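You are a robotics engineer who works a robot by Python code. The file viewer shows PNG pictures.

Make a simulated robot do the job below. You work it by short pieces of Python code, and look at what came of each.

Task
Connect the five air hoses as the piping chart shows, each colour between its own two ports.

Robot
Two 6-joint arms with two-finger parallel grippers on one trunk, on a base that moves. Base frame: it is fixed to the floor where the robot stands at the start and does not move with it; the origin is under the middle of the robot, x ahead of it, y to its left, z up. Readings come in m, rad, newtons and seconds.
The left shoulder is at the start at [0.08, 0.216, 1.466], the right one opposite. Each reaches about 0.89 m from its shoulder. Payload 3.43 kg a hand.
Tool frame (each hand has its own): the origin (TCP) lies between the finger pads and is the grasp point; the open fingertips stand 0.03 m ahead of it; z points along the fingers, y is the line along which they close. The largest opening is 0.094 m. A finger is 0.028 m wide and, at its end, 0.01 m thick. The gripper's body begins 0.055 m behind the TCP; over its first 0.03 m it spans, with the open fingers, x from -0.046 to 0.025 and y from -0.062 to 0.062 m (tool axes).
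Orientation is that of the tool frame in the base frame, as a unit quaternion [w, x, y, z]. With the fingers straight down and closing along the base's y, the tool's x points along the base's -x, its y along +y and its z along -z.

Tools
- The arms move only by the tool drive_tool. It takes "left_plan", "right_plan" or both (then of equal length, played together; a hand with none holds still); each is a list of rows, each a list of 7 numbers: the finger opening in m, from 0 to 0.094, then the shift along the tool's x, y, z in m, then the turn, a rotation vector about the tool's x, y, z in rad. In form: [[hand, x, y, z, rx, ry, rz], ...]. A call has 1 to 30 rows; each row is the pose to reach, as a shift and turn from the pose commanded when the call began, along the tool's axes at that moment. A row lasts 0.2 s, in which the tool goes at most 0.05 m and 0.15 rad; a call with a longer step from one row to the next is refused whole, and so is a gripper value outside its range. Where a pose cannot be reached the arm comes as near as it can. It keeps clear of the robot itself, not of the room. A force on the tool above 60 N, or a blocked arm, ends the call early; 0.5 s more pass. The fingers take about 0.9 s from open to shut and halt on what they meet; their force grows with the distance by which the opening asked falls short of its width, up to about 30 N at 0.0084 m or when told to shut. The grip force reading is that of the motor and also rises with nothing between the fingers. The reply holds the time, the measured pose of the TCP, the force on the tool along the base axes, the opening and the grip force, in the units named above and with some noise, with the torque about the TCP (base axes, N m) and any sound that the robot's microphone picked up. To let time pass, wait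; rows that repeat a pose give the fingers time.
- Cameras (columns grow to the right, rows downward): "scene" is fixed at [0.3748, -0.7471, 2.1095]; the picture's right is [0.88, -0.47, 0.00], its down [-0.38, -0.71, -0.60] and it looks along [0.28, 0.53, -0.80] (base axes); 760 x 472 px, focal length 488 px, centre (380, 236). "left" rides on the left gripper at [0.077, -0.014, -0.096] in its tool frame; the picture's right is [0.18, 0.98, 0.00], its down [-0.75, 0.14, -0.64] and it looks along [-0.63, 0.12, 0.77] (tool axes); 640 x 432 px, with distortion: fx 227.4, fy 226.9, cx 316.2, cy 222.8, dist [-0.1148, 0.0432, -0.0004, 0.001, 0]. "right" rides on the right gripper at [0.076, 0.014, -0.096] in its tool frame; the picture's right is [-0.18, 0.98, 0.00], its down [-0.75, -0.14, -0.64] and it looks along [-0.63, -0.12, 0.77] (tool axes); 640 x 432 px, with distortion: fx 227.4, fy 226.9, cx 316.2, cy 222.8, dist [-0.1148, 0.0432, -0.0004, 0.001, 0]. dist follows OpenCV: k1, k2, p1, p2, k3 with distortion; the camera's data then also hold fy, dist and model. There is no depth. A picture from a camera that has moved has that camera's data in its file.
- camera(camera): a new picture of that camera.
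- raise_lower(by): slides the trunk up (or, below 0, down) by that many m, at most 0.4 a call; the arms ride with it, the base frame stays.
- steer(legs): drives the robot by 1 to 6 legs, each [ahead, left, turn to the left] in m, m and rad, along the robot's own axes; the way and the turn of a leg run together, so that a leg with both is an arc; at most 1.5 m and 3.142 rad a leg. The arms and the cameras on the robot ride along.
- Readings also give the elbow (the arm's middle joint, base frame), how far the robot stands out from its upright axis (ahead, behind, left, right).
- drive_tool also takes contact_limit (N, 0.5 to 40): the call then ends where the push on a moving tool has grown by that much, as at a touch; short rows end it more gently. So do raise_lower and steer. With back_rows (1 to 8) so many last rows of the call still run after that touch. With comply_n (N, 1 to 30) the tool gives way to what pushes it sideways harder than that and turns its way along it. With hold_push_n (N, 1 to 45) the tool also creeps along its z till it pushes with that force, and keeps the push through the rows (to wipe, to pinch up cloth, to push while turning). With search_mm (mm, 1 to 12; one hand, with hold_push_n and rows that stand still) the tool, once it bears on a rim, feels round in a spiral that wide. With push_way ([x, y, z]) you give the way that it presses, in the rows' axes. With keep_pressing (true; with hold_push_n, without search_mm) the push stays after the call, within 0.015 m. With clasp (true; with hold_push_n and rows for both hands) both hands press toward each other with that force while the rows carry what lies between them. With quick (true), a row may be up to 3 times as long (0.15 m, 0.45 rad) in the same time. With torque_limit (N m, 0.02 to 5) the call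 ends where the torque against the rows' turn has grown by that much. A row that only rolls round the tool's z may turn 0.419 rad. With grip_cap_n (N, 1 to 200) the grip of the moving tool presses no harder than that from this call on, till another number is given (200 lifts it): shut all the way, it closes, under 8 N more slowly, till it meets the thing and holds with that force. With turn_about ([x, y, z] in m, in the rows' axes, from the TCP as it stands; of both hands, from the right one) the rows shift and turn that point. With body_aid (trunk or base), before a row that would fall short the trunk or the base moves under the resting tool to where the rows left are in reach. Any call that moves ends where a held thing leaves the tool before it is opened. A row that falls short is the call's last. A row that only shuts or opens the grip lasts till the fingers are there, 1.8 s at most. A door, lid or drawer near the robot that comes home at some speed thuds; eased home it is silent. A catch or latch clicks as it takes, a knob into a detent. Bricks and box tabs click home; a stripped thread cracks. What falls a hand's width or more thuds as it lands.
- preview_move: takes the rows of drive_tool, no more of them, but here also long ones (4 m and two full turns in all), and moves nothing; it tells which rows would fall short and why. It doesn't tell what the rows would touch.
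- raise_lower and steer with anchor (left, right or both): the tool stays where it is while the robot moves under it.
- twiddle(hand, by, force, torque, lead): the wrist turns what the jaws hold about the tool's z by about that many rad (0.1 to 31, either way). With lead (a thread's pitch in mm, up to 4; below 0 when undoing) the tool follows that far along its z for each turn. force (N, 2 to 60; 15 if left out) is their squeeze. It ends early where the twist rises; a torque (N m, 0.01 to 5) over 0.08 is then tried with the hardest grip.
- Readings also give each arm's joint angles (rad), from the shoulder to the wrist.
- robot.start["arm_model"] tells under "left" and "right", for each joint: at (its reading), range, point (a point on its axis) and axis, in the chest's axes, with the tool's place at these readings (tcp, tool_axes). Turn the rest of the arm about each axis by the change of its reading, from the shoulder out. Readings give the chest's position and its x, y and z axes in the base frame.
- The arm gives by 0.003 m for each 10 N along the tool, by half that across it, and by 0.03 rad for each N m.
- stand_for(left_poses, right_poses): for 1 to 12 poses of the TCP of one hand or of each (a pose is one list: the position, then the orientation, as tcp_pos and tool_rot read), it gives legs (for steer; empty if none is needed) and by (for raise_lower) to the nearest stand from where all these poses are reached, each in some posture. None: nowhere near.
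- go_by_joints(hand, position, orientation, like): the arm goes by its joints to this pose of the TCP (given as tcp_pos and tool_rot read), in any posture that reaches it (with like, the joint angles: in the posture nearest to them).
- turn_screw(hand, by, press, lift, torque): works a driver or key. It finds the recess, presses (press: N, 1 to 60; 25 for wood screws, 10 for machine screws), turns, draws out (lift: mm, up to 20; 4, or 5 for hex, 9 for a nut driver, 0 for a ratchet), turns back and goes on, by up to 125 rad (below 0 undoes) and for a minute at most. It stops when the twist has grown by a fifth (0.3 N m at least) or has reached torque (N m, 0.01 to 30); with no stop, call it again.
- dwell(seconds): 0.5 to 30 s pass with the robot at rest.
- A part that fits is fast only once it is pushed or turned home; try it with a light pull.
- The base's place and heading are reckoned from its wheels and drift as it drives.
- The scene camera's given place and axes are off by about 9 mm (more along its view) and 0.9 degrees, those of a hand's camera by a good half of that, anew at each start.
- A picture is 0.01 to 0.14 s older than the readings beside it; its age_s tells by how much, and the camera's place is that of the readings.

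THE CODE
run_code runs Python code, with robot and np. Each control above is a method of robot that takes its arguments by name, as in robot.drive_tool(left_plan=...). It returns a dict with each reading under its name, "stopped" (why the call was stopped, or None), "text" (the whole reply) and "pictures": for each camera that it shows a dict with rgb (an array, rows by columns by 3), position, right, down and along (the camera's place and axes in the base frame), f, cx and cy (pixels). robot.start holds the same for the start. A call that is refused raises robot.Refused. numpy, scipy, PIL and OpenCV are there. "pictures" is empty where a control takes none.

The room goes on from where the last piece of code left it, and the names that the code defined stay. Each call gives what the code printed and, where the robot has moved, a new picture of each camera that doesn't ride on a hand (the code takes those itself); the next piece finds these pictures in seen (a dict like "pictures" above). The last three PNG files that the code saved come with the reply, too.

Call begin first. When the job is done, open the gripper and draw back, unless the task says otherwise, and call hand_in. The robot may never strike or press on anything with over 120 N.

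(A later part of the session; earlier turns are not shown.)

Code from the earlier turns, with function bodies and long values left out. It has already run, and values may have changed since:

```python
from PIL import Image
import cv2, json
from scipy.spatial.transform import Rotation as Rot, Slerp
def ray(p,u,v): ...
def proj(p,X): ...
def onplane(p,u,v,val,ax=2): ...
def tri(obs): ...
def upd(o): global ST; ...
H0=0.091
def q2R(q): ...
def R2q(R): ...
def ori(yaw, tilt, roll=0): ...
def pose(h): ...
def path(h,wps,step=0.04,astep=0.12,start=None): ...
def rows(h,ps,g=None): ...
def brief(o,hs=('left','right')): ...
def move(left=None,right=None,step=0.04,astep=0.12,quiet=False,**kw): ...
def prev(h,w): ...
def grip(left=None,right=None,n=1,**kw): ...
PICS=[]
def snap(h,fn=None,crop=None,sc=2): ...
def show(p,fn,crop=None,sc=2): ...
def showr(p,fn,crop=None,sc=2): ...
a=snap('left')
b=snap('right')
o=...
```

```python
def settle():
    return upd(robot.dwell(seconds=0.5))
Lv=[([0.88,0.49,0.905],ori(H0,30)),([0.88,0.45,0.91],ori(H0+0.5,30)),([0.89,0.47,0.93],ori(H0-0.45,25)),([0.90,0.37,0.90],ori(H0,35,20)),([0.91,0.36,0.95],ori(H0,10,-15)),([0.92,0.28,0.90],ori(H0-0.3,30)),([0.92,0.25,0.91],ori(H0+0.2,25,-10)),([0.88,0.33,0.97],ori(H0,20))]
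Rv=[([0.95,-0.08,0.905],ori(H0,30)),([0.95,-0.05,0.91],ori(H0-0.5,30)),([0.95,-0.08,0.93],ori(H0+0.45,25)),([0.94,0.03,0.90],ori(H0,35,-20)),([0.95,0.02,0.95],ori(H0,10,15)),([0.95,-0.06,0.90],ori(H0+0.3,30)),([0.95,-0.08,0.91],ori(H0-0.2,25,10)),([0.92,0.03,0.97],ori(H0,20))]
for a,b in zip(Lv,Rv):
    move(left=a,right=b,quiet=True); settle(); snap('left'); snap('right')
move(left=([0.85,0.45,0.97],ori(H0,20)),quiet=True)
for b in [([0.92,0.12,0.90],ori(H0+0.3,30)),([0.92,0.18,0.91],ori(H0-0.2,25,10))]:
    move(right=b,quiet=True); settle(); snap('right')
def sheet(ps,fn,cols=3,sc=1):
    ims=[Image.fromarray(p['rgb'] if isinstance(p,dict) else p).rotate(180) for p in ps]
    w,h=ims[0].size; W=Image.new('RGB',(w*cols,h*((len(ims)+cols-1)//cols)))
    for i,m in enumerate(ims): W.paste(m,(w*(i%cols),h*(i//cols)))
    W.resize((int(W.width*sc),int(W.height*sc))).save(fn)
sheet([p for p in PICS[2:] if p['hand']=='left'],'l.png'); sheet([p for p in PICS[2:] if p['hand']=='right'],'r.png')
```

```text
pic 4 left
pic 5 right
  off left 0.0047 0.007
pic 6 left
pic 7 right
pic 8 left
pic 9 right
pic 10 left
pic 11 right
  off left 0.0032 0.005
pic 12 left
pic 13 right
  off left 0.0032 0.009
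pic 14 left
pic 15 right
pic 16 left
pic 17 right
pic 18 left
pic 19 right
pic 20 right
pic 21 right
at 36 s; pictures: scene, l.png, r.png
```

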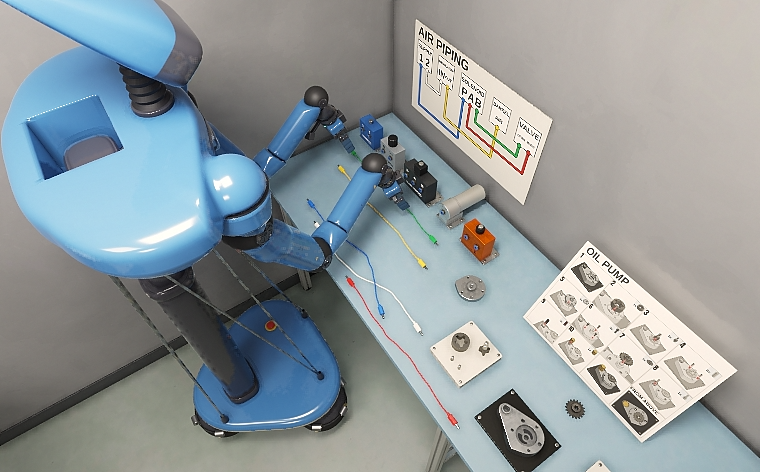

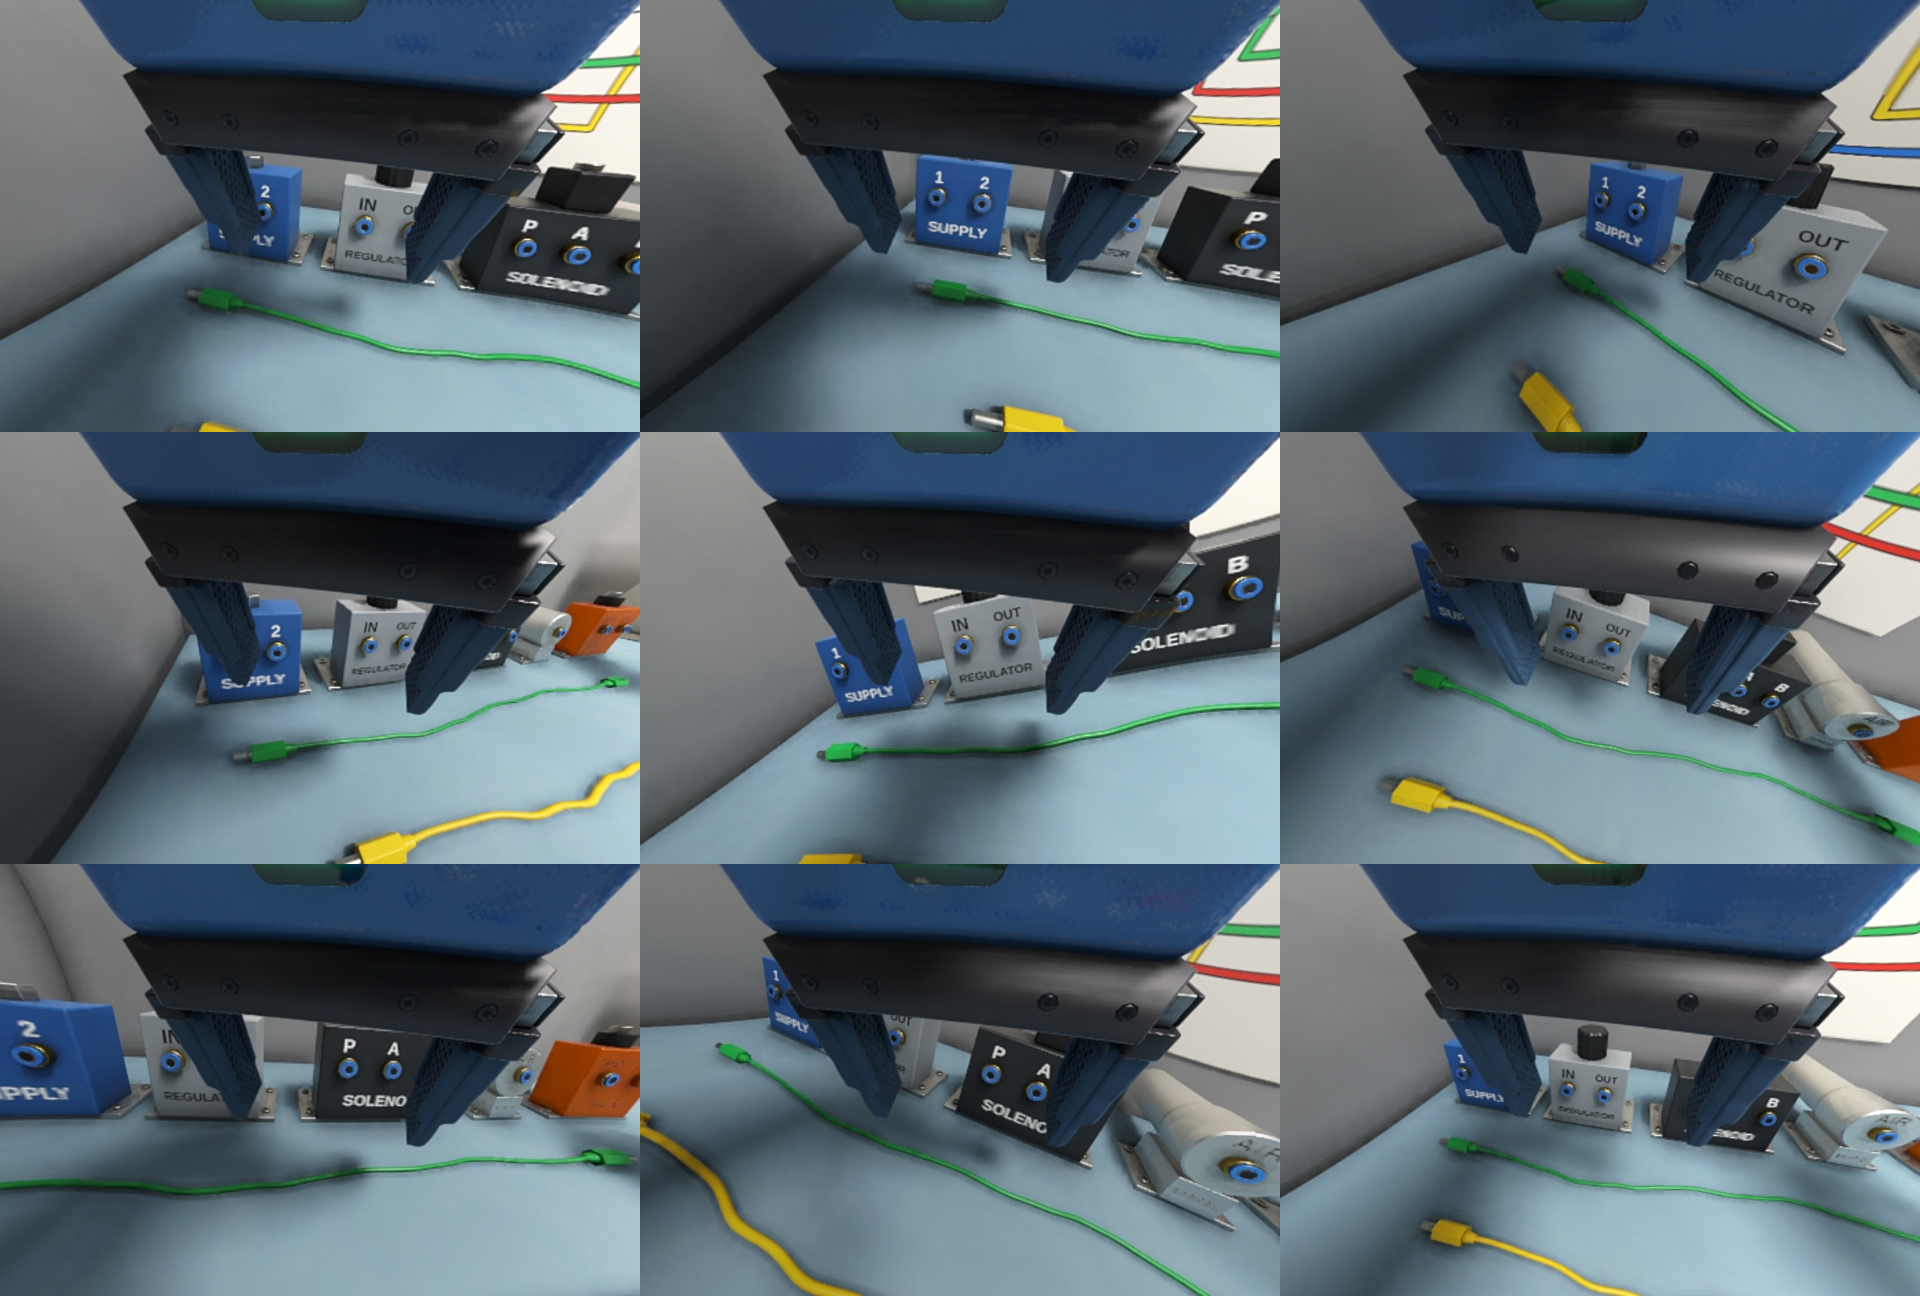

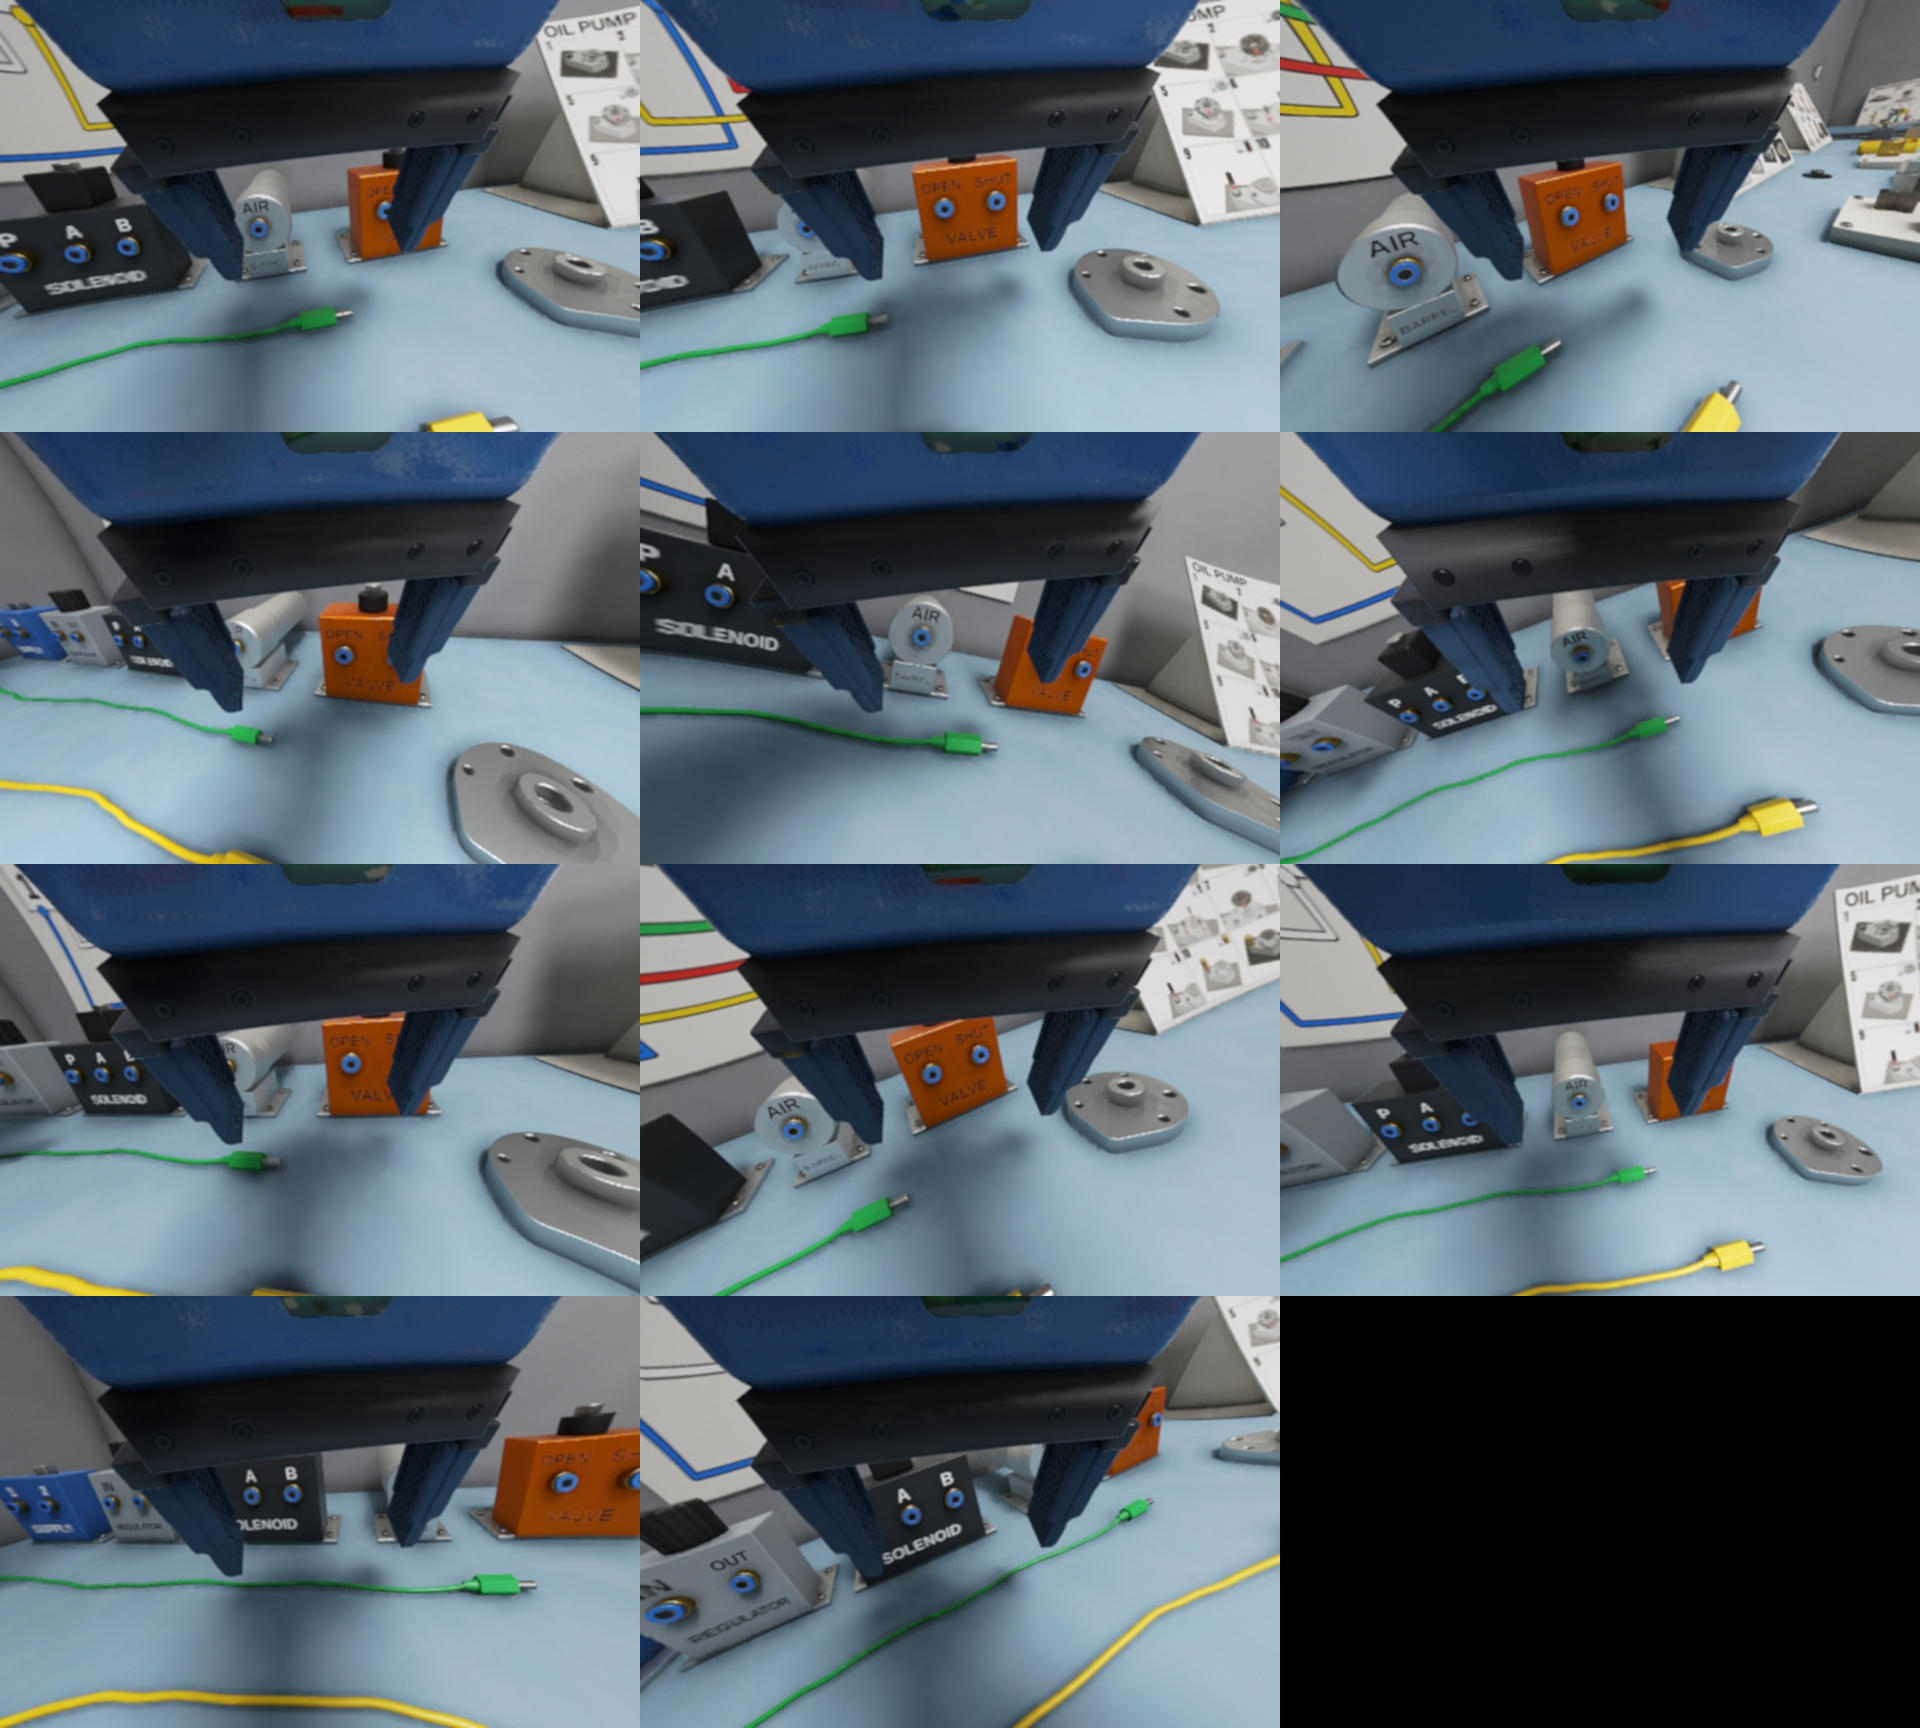

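```python
raw={2:dict(IN=(365,226),P=(525,248),A=(579,255)),
4:dict(S1=(936,197),S2=(982,203),P=(1250,240)),
6:dict(S1=(1601,200),S2=(1636,211),OUT=(1809,267)),
8:dict(S2=(275,652),IN=(369,646),OPEN=(606,630),AIR=(561,632)),
10:dict(S1=(838,671),IN=(963,645),OUT=(1011,636),B=(1246,588)),
12:dict(IN=(1569,633),OUT=(1612,648),B=(1771,702),AIR=(1862,733)),
14:dict(S2=(30,1056),IN=(170,1061),P=(348,1069),A=(394,1070),AIR=(524,1077),OPEN=(612,1080)),
16:dict(S1=(772,991),P=(990,1074),A=(1036,1092),AIR=(1243,1173)),
18:dict(S1=(1463,1074),IN=(1566,1091),OUT=(1603,1096),B=(1769,1120),AIR=(1886,1138)),
3:dict(A=(76,254),B=(127,247),AIR=(258,229),P=(12,263)),
5:dict(OPEN=(944,208),SHUT=(996,201)),
7:dict(AIR=(1404,274),OPEN=(1570,216),SHUT=(1612,202)),
9:dict(OPEN=(344,656),P=(118,640)),
11:dict(A=(719,596),AIR=(921,637),SHUT=(1084,669)),
13:dict(P=(1408,717),A=(1441,705),AIR=(1582,657),OUT=(1324,746)),
15:dict(P=(71,1077),A=(101,1075),B=(131,1074),OPEN=(351,1064)),
17:dict(AIR=(794,1131),OPEN=(932,1073),SHUT=(980,1054)),
19:dict(P=(1390,1131),A=(1430,1124),AIR=(1579,1102)),
20:dict(A=(252,1496),B=(292,1494),OPEN=(566,1482),IN=(110,1504),S2=(44,1506)),
21:dict(IN=(665,1613),OUT=(743,1584),A=(910,1516),B=(954,1498),SHUT=(1157,1420))}
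from scipy import ndimage as ndi
def hole(p,u,v,w=12,Z=8):
    im=p['rgb'].astype(np.float32)
    pt=cv2.getRectSubPix(im,(2*w+1,2*w+1),(float(u),float(v)))
    pt=cv2.resize(pt,None,fx=Z,fy=Z,interpolation=cv2.INTER_CUBIC)
    b=pt[...,2]-0.5*pt[...,0]; c=pt.shape[0]/2-0.5
    yy,xx=np.mgrid[:b.shape[0],:b.shape[1]]
    rr=np.hypot(xx-c,yy-c)
    near=rr<2.2*Z
    i=np.argmin(np.where(near,ndi.gaussian_filter(b,Z*0.6),1e9)); iy,ix=np.unravel_index(i,b.shape)
    lo=b[iy,ix]; hi=np.percentile(b[rr<7*Z],80)
    for fr in (0.5,0.4,0.3,0.2):
        lab,_=ndi.label(b<lo+fr*(hi-lo)); m=lab==lab[iy,ix]
        if rr[m].max()<9*Z: break
    cy,cx=ndi.center_of_mass(m)
    return u+(cx-c)/Z,v+(cy-c)/Z,pt,(cx,cy),m
OBS=[];tiles=[]
for i,d in raw.items():
    for n,(u,v) in d.items():
        u,v=639-u%640,431-v%432
        uu,vv,pt,cc,m=hole(PICS[i],u,v)
        OBS.append((i,n,uu,vv))
        t=np.clip(pt,0,255).astype(np.uint8).copy()
        cv2.drawContours(t,cv2.findContours(m.astype(np.uint8),cv2.RETR_EXTERNAL,cv2.CHAIN_APPROX_NONE)[0],-1,(255,0,0),1)
        t=t[::-1,::-1].copy();cv2.putText(t,f'{i}{n}',(2,20),0,0.7,(255,255,0),2);tiles.append(t[::-1,::-1])
sheet(tiles,'a.png',cols=11,sc=0.7)
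from scipy.optimize import least_squares
names=['S1','S2','IN','OUT','P','A','B','AIR','OPEN','SHUT']
def corr(p,c):
    Rc=np.stack([p['right'],p['down'],p['along']],1)
    q=dict(p); q['position']=np.array(p['position'])+Rc@c[:3]
    R2=Rc@Rot.from_rotvec(c[3:6]).as_matrix()
    q['right'],q['down'],q['along']=R2.T
    return q
X0=np.array([tri([(PICS[i],u,v) for i,m,u,v in OBS if m==n])[0] for n in names]);print(X0)
def res(x):
    C={'left':x[:6],'right':x[6:12]};X=x[12:].reshape(-1,3);r=[]
    for i,n,u,v in OBS:
        r+=list(proj(corr(PICS[i],C[PICS[i]['hand']]),X[names.index(n)])-[u,v])
    return np.r_[r,x[:3]/0.005*0.3,x[6:9]/0.005*0.3,x[3:6]/0.01*0.3,x[9:12]/0.01*0.3]
x0=np.r_[np.zeros(12),X0.ravel()]
print('rms0',np.sqrt(np.mean(res(x0)**2)))
sol=least_squares(res,x0,loss='soft_l1',f_scale=0.4,x_scale=0.001)
print('rms',np.sqrt(np.mean(sol.fun**2)),np.median(abs(sol.fun)));print(sol.x[:6],sol.x[6:12]);print(sol.x[12:].reshape(-1,3))
sd=np.sqrt(np.diag(np.linalg.inv(sol.jac.T@sol.jac)))*0.3;print(sd[:12]);print(sd[12:].reshape(-1,3))
```

```text
[[ 0.9659  0.5352  0.8798]
 [ 0.9677  0.4913  0.8809]
 [ 0.9761  0.396   0.8818]
 [ 0.9791  0.3513  0.8842]
 [ 0.9903  0.2515  0.883 ]
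 [ 0.994   0.2114  0.8827]
 [ 0.9977  0.1699  0.8832]
 [ 1.0087  0.0544  0.8842]
 [ 1.0223 -0.0653  0.8818]
 [ 1.0288 -0.1125  0.8801]]
rms0 2.4182668418488595
rms 0.7137513338307827 0.2941397878952188
[ 0.0025  0.0013  0.0065 -0.0101  0.0007  0.003 ] [-0.0033  0.0024  0.0059 -0.0078  0.0071 -0.0056]
[[ 0.9704  0.5391  0.8817]
 [ 0.9734  0.495   0.8817]
 [ 0.9836  0.3992  0.8815]
 [ 0.9885  0.3557  0.8816]
 [ 0.9977  0.2546  0.8816]
 [ 1.0023  0.2126  0.8818]
 [ 1.006   0.171   0.8822]
 [ 1.0181  0.0531  0.8821]
 [ 1.0304 -0.0673  0.8825]
 [ 1.0356 -0.1158  0.8821]]
[0.0003 0.0006 0.0003 0.0017 0.0009 0.0007 0.0004 0.0006 0.0003 0.002  0.0009 0.0007]
[[0.0005 0.0005 0.0004]
 [0.0004 0.0004 0.0004]
 [0.0004 0.0003 0.0004]
 [0.0004 0.0003 0.0004]
 [0.0003 0.0003 0.0003]
 [0.0003 0.0003 0.0004]
 [0.0003 0.0003 0.0004]
 [0.0003 0.0003 0.0004]
 [0.0004 0.0003 0.0004]
 [0.0006 0.0004 0.0004]]
at 36 s; pictures: a.png
```

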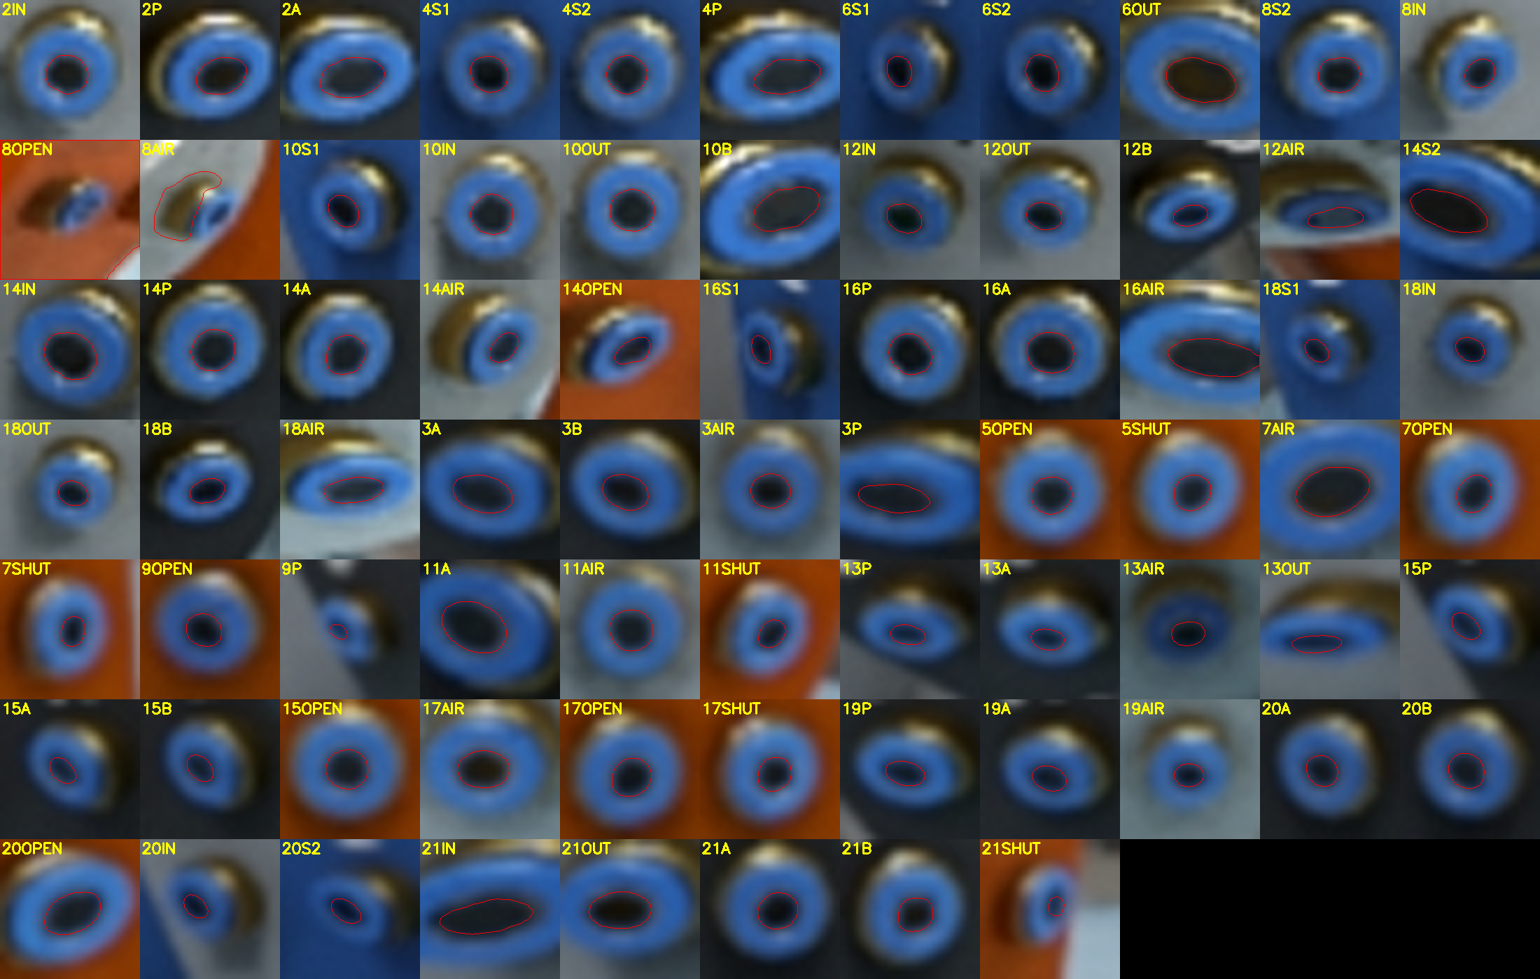

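```python
OBS=[o for o in OBS if (o[0],o[1]) not in [(8,'OPEN'),(8,'AIR'),(16,'AIR')]]
sol=least_squares(res,sol.x,loss='soft_l1',f_scale=0.4,x_scale=0.001)
print('rms',np.sqrt(np.mean(sol.fun**2)),np.median(abs(sol.fun)));print(sol.x[:6],sol.x[6:12]);print(sol.x[12:].reshape(-1,3))
rr=sol.fun[:2*len(OBS)].reshape(-1,2)
for i in raw: print(i,[ (o[1],tuple(np.round(r,1))) for o,r in zip(OBS,rr) if o[0]==i].__repr__().replace('np.float64',''))
def res2(x):
    C={'left':x[:6],'right':x[6:12]};X=x[12:42].reshape(-1,3);r=[]
    for i,n,u,v in OBS:
        h=PICS[i]['hand'];q=corr(PICS[i],C[h]);k=42 if h=='left' else 45
        q['f']*=1+x[k];q['fy']*=1+x[k];q['cx']+=x[k+1]*200;q['cy']+=x[k+2]*200
        r+=list(proj(q,X[names.index(n)])-[u,v])
    return np.r_[r,x[:3]/0.005*0.3,x[6:9]/0.005*0.3,x[3:6]/0.01*0.3,x[9:12]/0.01*0.3,x[42:]/0.01*0.3]
s2=least_squares(res2,np.r_[sol.x,np.zeros(6)],loss='soft_l1',f_scale=0.4,x_scale=0.001)
print('rms',np.sqrt(np.mean(s2.fun**2)),np.median(abs(s2.fun)));print(s2.x[:6],s2.x[6:12],s2.x[42:]);print(s2.x[12:42].reshape(-1,3))
X=sol.x[12:].reshape(-1,3);print(np.polyfit(X[:,1],X[:,0],1),X[:,0]-np.polyval(np.polyfit(X[:,1],X[:,0],1),X[:,1]))
```

```text
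rms 0.545050930890805 0.265675841527645
[ 0.0022  0.0016  0.0064 -0.0088  0.0024  0.0026] [-0.0032  0.0023  0.006  -0.008   0.0076 -0.0055]
[[ 0.97    0.5391  0.8818]
 [ 0.973   0.4951  0.8818]
 [ 0.9835  0.3993  0.8816]
 [ 0.9883  0.3558  0.8817]
 [ 0.9977  0.2549  0.8817]
 [ 1.0022  0.2128  0.8818]
 [ 1.006   0.1713  0.8823]
 [ 1.0181  0.0534  0.8819]
 [ 1.0304 -0.0671  0.8824]
 [ 1.0357 -0.1156  0.882 ]]
2 [('IN', ((-0.3), (-0.0))), ('P', ((0.1), (0.1))), ('A', ((0.0), (0.2)))]
4 [('S1', ((0.1), (0.5))), ('S2', ((0.5), (0.1))), ('P', ((-0.1), (0.1)))]
6 [('S1', ((-0.7), (-0.2))), ('S2', ((-0.0), (-0.6))), ('OUT', ((-0.9), (-0.4)))]
8 [('S2', ((-0.1), (-0.9))), ('IN', ((0.4), (-0.4)))]
10 [('S1', ((0.2), (0.0))), ('IN', ((0.0), (-0.4))), ('OUT', ((0.2), (-0.3))), ('B', ((-0.3), (-0.0)))]
12 [('IN', ((-0.5), (0.3))), ('OUT', ((-0.0), (0.8))), ('B', ((0.1), (0.1))), ('AIR', ((-0.1), (-0.1)))]
14 [('S2', ((-0.1), (0.5))), ('IN', ((-0.8), (0.5))), ('P', ((-0.2), (0.3))), ('A', ((-0.5), (0.4))), ('AIR', ((-0.3), (0.2))), ('OPEN', ((0.0), (0.5)))]
16 [('S1', ((0.1), (-0.4))), ('P', ((1.4), (-0.5))), ('A', ((0.9), (-0.5)))]
18 [('S1', ((0.0), (-0.0))), ('IN', ((0.4), (-0.3))), ('OUT', ((0.7), (0.1))), ('B', ((0.8), (0.1))), ('AIR', ((0.9), (0.0)))]
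3 [('A', ((-2.0), (0.1))), ('B', ((-0.5), (0.2))), ('AIR', ((-0.9), (-0.4))), ('P', ((-2.1), (0.1)))]
5 [('OPEN', ((0.6), (-0.1))), ('SHUT', ((-0.1), (-0.4)))]
7 [('AIR', ((-1.1), (1.5))), ('OPEN', ((-0.3), (1.3))), ('SHUT', ((-0.5), (0.9)))]
9 [('OPEN', ((-1.2), (-0.4))), ('P', ((-0.1), (-0.1)))]
11 [('A', ((1.3), (0.2))), ('AIR', ((0.9), (0.3))), ('SHUT', ((0.4), (0.2)))]
13 [('P', ((0.3), (-1.0))), ('A', ((0.1), (-0.5))), ('AIR', ((0.0), (-0.8))), ('OUT', ((-0.2), (0.1)))]
15 [('P', ((0.2), (-1.0))), ('A', ((-0.3), (-0.8))), ('B', ((0.5), (-0.7))), ('OPEN', ((-0.1), (-0.9)))]
17 [('AIR', ((0.5), (-0.6))), ('OPEN', ((0.8), (-0.1))), ('SHUT', ((0.1), (-0.2)))]
19 [('P', ((0.6), (0.6))), ('A', ((0.3), (0.9))), ('AIR', ((0.0), (0.6)))]
20 [('A', ((-0.6), (0.3))), ('B', ((-0.0), (0.5))), ('OPEN', ((0.0), (0.1))), ('IN', ((-0.8), (0.6))), ('S2', ((0.2), (0.6)))]
21 [('IN', ((0.2), (-0.4))), ('OUT', ((0.3), (-0.0))), ('A', ((-0.1), (-0.3))), ('B', ((0.2), (-0.1))), ('SHUT', ((0.0), (0.1)))]
rms 0.5242176751487454 0.24204889635474827
[-0.0001  0.0014  0.0061 -0.009   0.0033  0.0023] [-0.0042  0.0019  0.0061 -0.0093  0.0078 -0.0054] [ 0.0022 -0.0098  0.002   0.0005 -0.0032  0.0017]
[[ 0.9692  0.5386  0.8814]
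 [ 0.973   0.4947  0.8812]
 [ 0.9835  0.399   0.881 ]
 [ 0.9881  0.3554  0.8812]
 [ 0.9976  0.2546  0.8813]
 [ 1.0021  0.2125  0.8813]
 [ 1.0059  0.171   0.8817]
 [ 1.018   0.0532  0.8814]
 [ 1.0306 -0.0674  0.8817]
 [ 1.036  -0.1159  0.8813]]
[-0.1008  1.0237] [ 0.0006 -0.0007  0.0001  0.0005 -0.0003  0.     -0.0004 -0.0002 -0.      0.0004]
at 36 s; pictures: none, as the robot has not moved
```

```python
CAL={'left':sol.x[:6].copy(),'right':sol.x[6:12].copy()}
PORT={n:np.array([1.0237-0.1008*x[1],x[1],0.8818]) for n,x in zip(names,X)}
HP=0.1005
def C(p):
    if isinstance(p,int): p=PICS[p]
    return corr(p,CAL[p['hand']]) if 'hand' in p else p
def R_(u,v): return 639-u%640,431-v%432
tp=[(3,352,313),(5,887,319),(7,1559,343),(9,276,740),(11,997,747),(13,1679,719),(15,280,1162),(17,908,1198),(19,1655,1170),(20,537,1585),(21,1151,1501)]
Xg,e=tri([(C(i),*R_(u,v)) for i,u,v in tp]);print(Xg,e)
def zoom(p,X,w=40,Z=6,marks=(),lines=(),lab=None):
    p=C(p); u,v=proj(p,X); u=int(round(u));v=int(round(v))
    pt=cv2.getRectSubPix(p['rgb'],(2*w+1,2*w+1),(float(u),float(v)))
    pt=cv2.resize(pt,None,fx=Z,fy=Z,interpolation=cv2.INTER_CUBIC)
    f=lambda Y:tuple(int(round(a*16)) for a in (proj(p,Y)-[u-w,v-w]+0.5)*Z-0.5)
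    for m in marks: cv2.circle(pt,f(m),40,(255,0,255),-1,cv2.LINE_AA,4)
    for a,b in lines: cv2.line(pt,f(a),f(b),(255,0,255),1,cv2.LINE_AA,4)
    pt=pt[::-1,::-1].copy(); cv2.putText(pt,str(p.get('id') if lab is None else lab),(2,20),0,0.7,(255,255,0),2)
    return pt[::-1,::-1]
sheet([zoom(i,Xg+[0,0.025,0],marks=[Xg]) for i in (3,5,7,11,13,15,17,19,20)],'a.png')
Xy,e=tri([(C(13),*R_(1817,807)),(C(19),*R_(1764,1247)),(C(7),*R_(1735,384))]);print(Xy,e)
sheet([zoom(i,Xy+[0,0.025,0],w=60,Z=5,marks=[Xy]) for i in (7,13,19)],'b.png')
```

```text
[ 0.9652 -0.0202  0.8259] [0.0004, 0.0002, 0.0016, 0.003, 0.0009, 0.0008, 0.0017, 0.0004, 0.0013, 0.0013, 0.0004]
[ 0.8853 -0.0856  0.8225] [0.0005, 0.0003, 0.0008]
at 36 s; pictures: a.png, b.png
```

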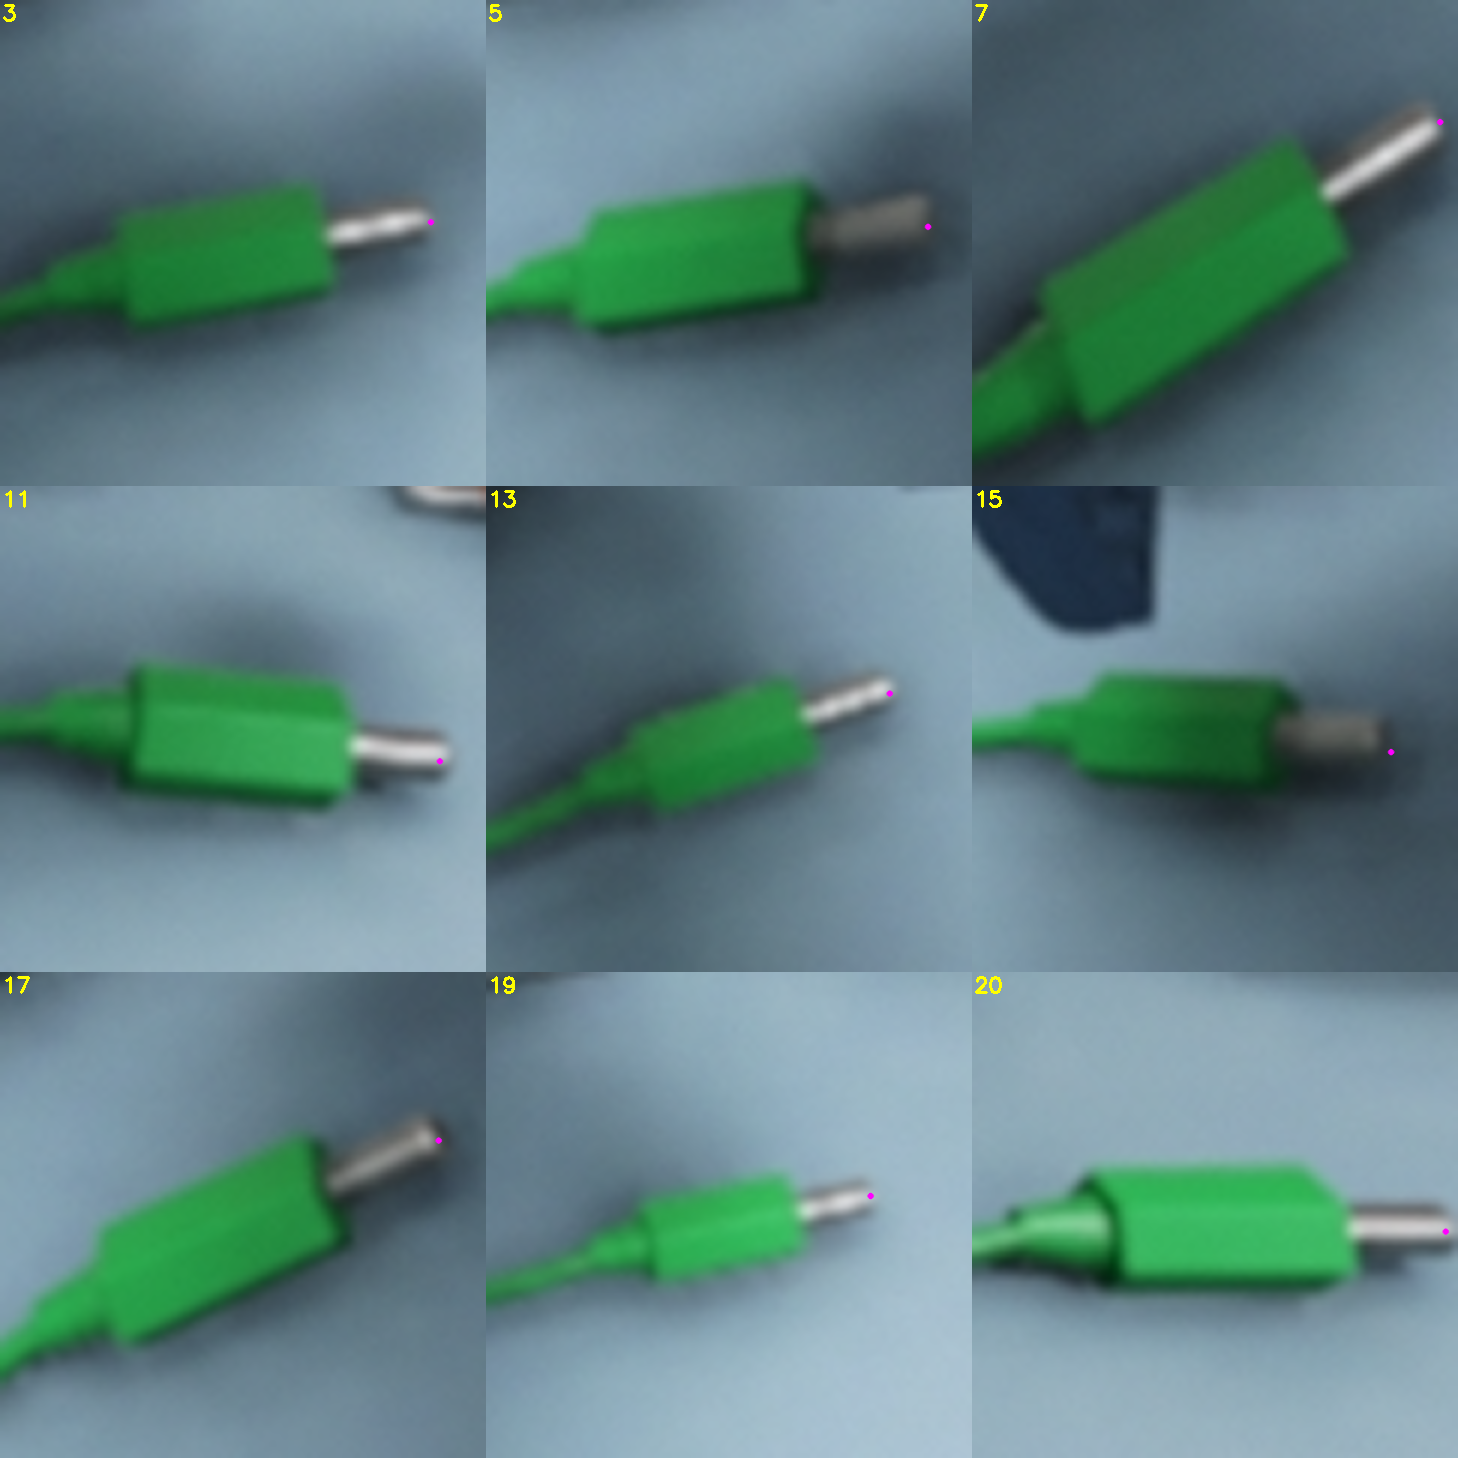

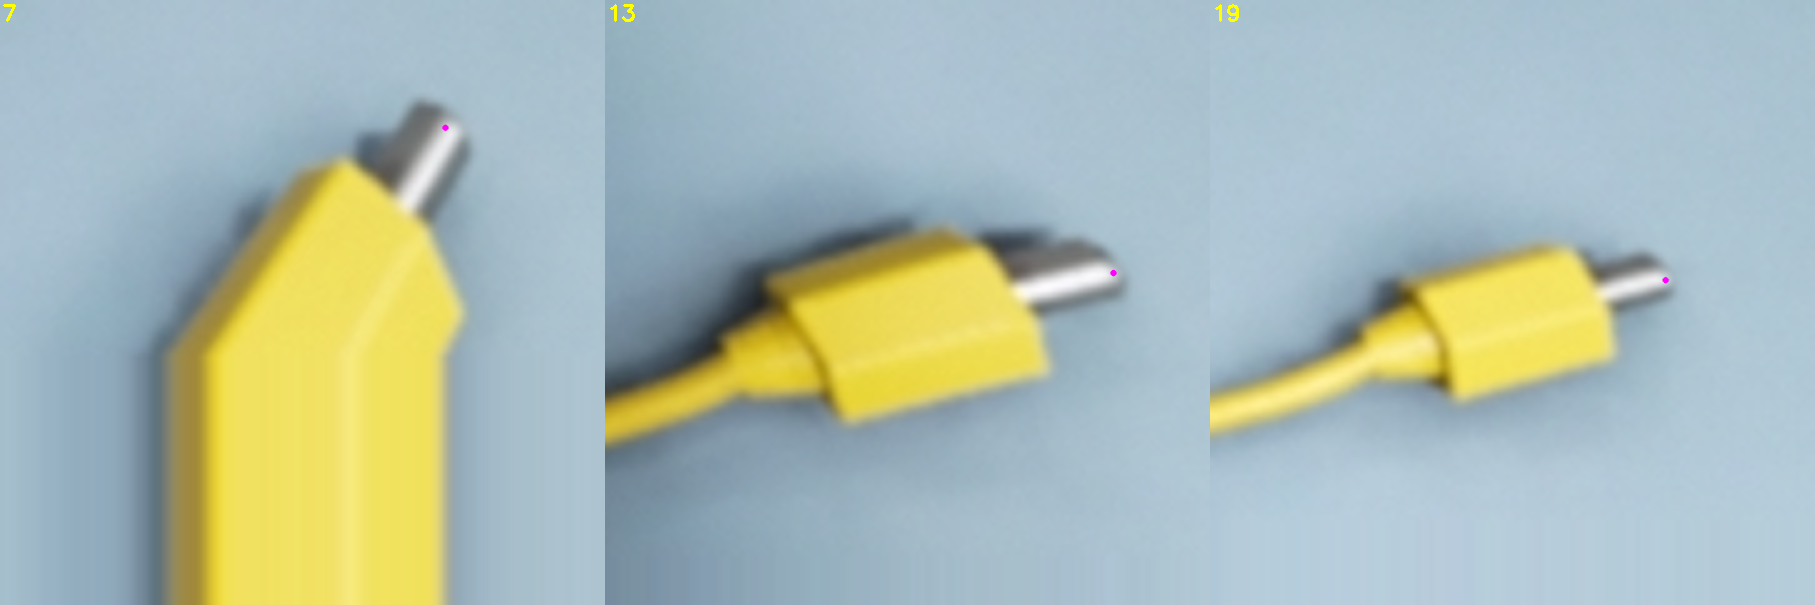

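```python
def score(rgb,col):
    r,g,b=[rgb[...,i].astype(np.float32) for i in range(3)]
    s=r+g+b+30
    if col=='green': return (g-np.maximum(r,b))/s*3/0.30
    if col=='yellow': return ((r+g)/2-b+0.1*s/3)/s*3/0.45
    if col=='red': return (r-np.maximum(g,b)+0.2*s/3)/s*3/0.7
    if col=='blue': return (b-r-0.35*s/3)/s*3/0.45
    if col=='white': return (r-b+0.3*s/3)/s*3/0.2*(s>330)
PL=dict(L=0.026,R=0.0085,TL=0.014,BL=0.010)
def axes(yaw,pitch,roll=0):
    return Rot.from_euler('ZYX',[yaw,-pitch,roll]).as_matrix()
def hexpts(c,A,L,R):
    an=np.arange(6)*np.pi/3
    ring=np.stack([0*an,np.cos(an),np.sin(an)],1)*R
    return c+np.r_[ring+[L/2,0,0],ring-[L/2,0,0]]@A.T
def cone(c,A,x0,r0,x1,r1):
    an=np.arange(16)*np.pi/8
    ring=np.stack([0*an,np.cos(an),np.sin(an)],1)
    return c+np.r_[ring*r0+[x0,0,0],ring*r1+[x1,0,0]]@A.T
from scipy.spatial import ConvexHull
def sdist(pts,poly):
    e=ConvexHull(poly).equations
    return (pts@e[:,:2].T+e[:,2]).max(1)
def contour(p,X,col,w=45,Z=4):
    u,v=np.round(proj(p,X)).astype(int)
    pt=cv2.getRectSubPix(p['rgb'],(2*w+1,2*w+1),(float(u),float(v)))
    pt=cv2.resize(pt,None,fx=Z,fy=Z,interpolation=cv2.INTER_CUBIC)
    m=(score(pt,col)>1).astype(np.uint8)
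    cs=cv2.findContours(m,cv2.RETR_EXTERNAL,cv2.CHAIN_APPROX_NONE)[0]
    if not cs: return np.zeros((0,2))
    cs=[c for c in cs if cv2.contourArea(c)>20*Z*Z]
    if not cs: return np.zeros((0,2))
    c=np.concatenate(cs)[:,0].astype(float)
    c=c[(c>1).all(1)&(c<m.shape[0]-2).all(1)]
    c=(c+0.5)/Z-0.5+[u-w,v-w]
    return c[(c[:,0]>1)&(c[:,0]<638)&(c[:,1]>1)&(c[:,1]<430)][::3]
def plines(c,A,L=None,R=None):
    L=L or PL['L'];R=R or PL['R']
    h=hexpts(c,A,L,R);ls=[]
    for i in range(6): ls+=[(h[i],h[(i+1)%6]),(h[6+i],h[6+(i+1)%6]),(h[i],h[6+i])]
    t=cone(c,A,L/2,0.003,L/2+PL['TL'],0.003)
    for i in range(16): ls.append((t[16+i],t[16+(i+1)%16]))
    return ls
ids=[3,5,7,11,13,15,17,19,20]
c0=Xg+[0,0.028,0]
cts=[contour(C(i),c0,'green') for i in ids]
def rs(x):
    c=x[:3];A=axes(*x[3:6]);r=[]
    for k,(i,ct) in enumerate(zip(ids,cts)):
        p=C(i);off=x[11+2*k:13+2*k]*1000
        d=np.minimum(sdist(ct+off,proj(p,hexpts(c,A,x[6],x[7]))),sdist(ct+off,proj(p,cone(c,A,-x[6]/2,x[8],-x[6]/2-x[10],x[9]))))
        r.append(d);r.append(off*2)
    return np.concatenate(r)
x=np.r_[c0,-np.pi/2,0,0,0.028,0.008,0.005,0.003,0.01,np.zeros(2*len(ids))]
for fs in (2,0.7):
    x=least_squares(rs,x,loss='cauchy',f_scale=fs,x_scale=np.r_[[.001]*3,[.05]*3,[.001]*(5+2*len(ids))]).x
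print(x)
sheet([zoom(i,x[:3],lines=plines(x[:3],axes(*x[3:6]),x[6],x[7])) for i in ids],'a.png')
print((Xg-x[:3])@axes(*x[3:6]))
```

```text
[ 0.9624  0.0068  0.8267 -1.4601  0.043   0.0098  0.0253  0.0071  0.0038  0.      0.0315 -0.     -0.     -0.0001 -0.      0.0004  0.0005  0.0009
  0.0001  0.0002 -0.0006 -0.0014 -0.0008  0.0001 -0.0001 -0.0001  0.0007 -0.0001  0.0005]
[ 0.0271 -0.0002 -0.002 ]
at 36 s; pictures: a.png
```

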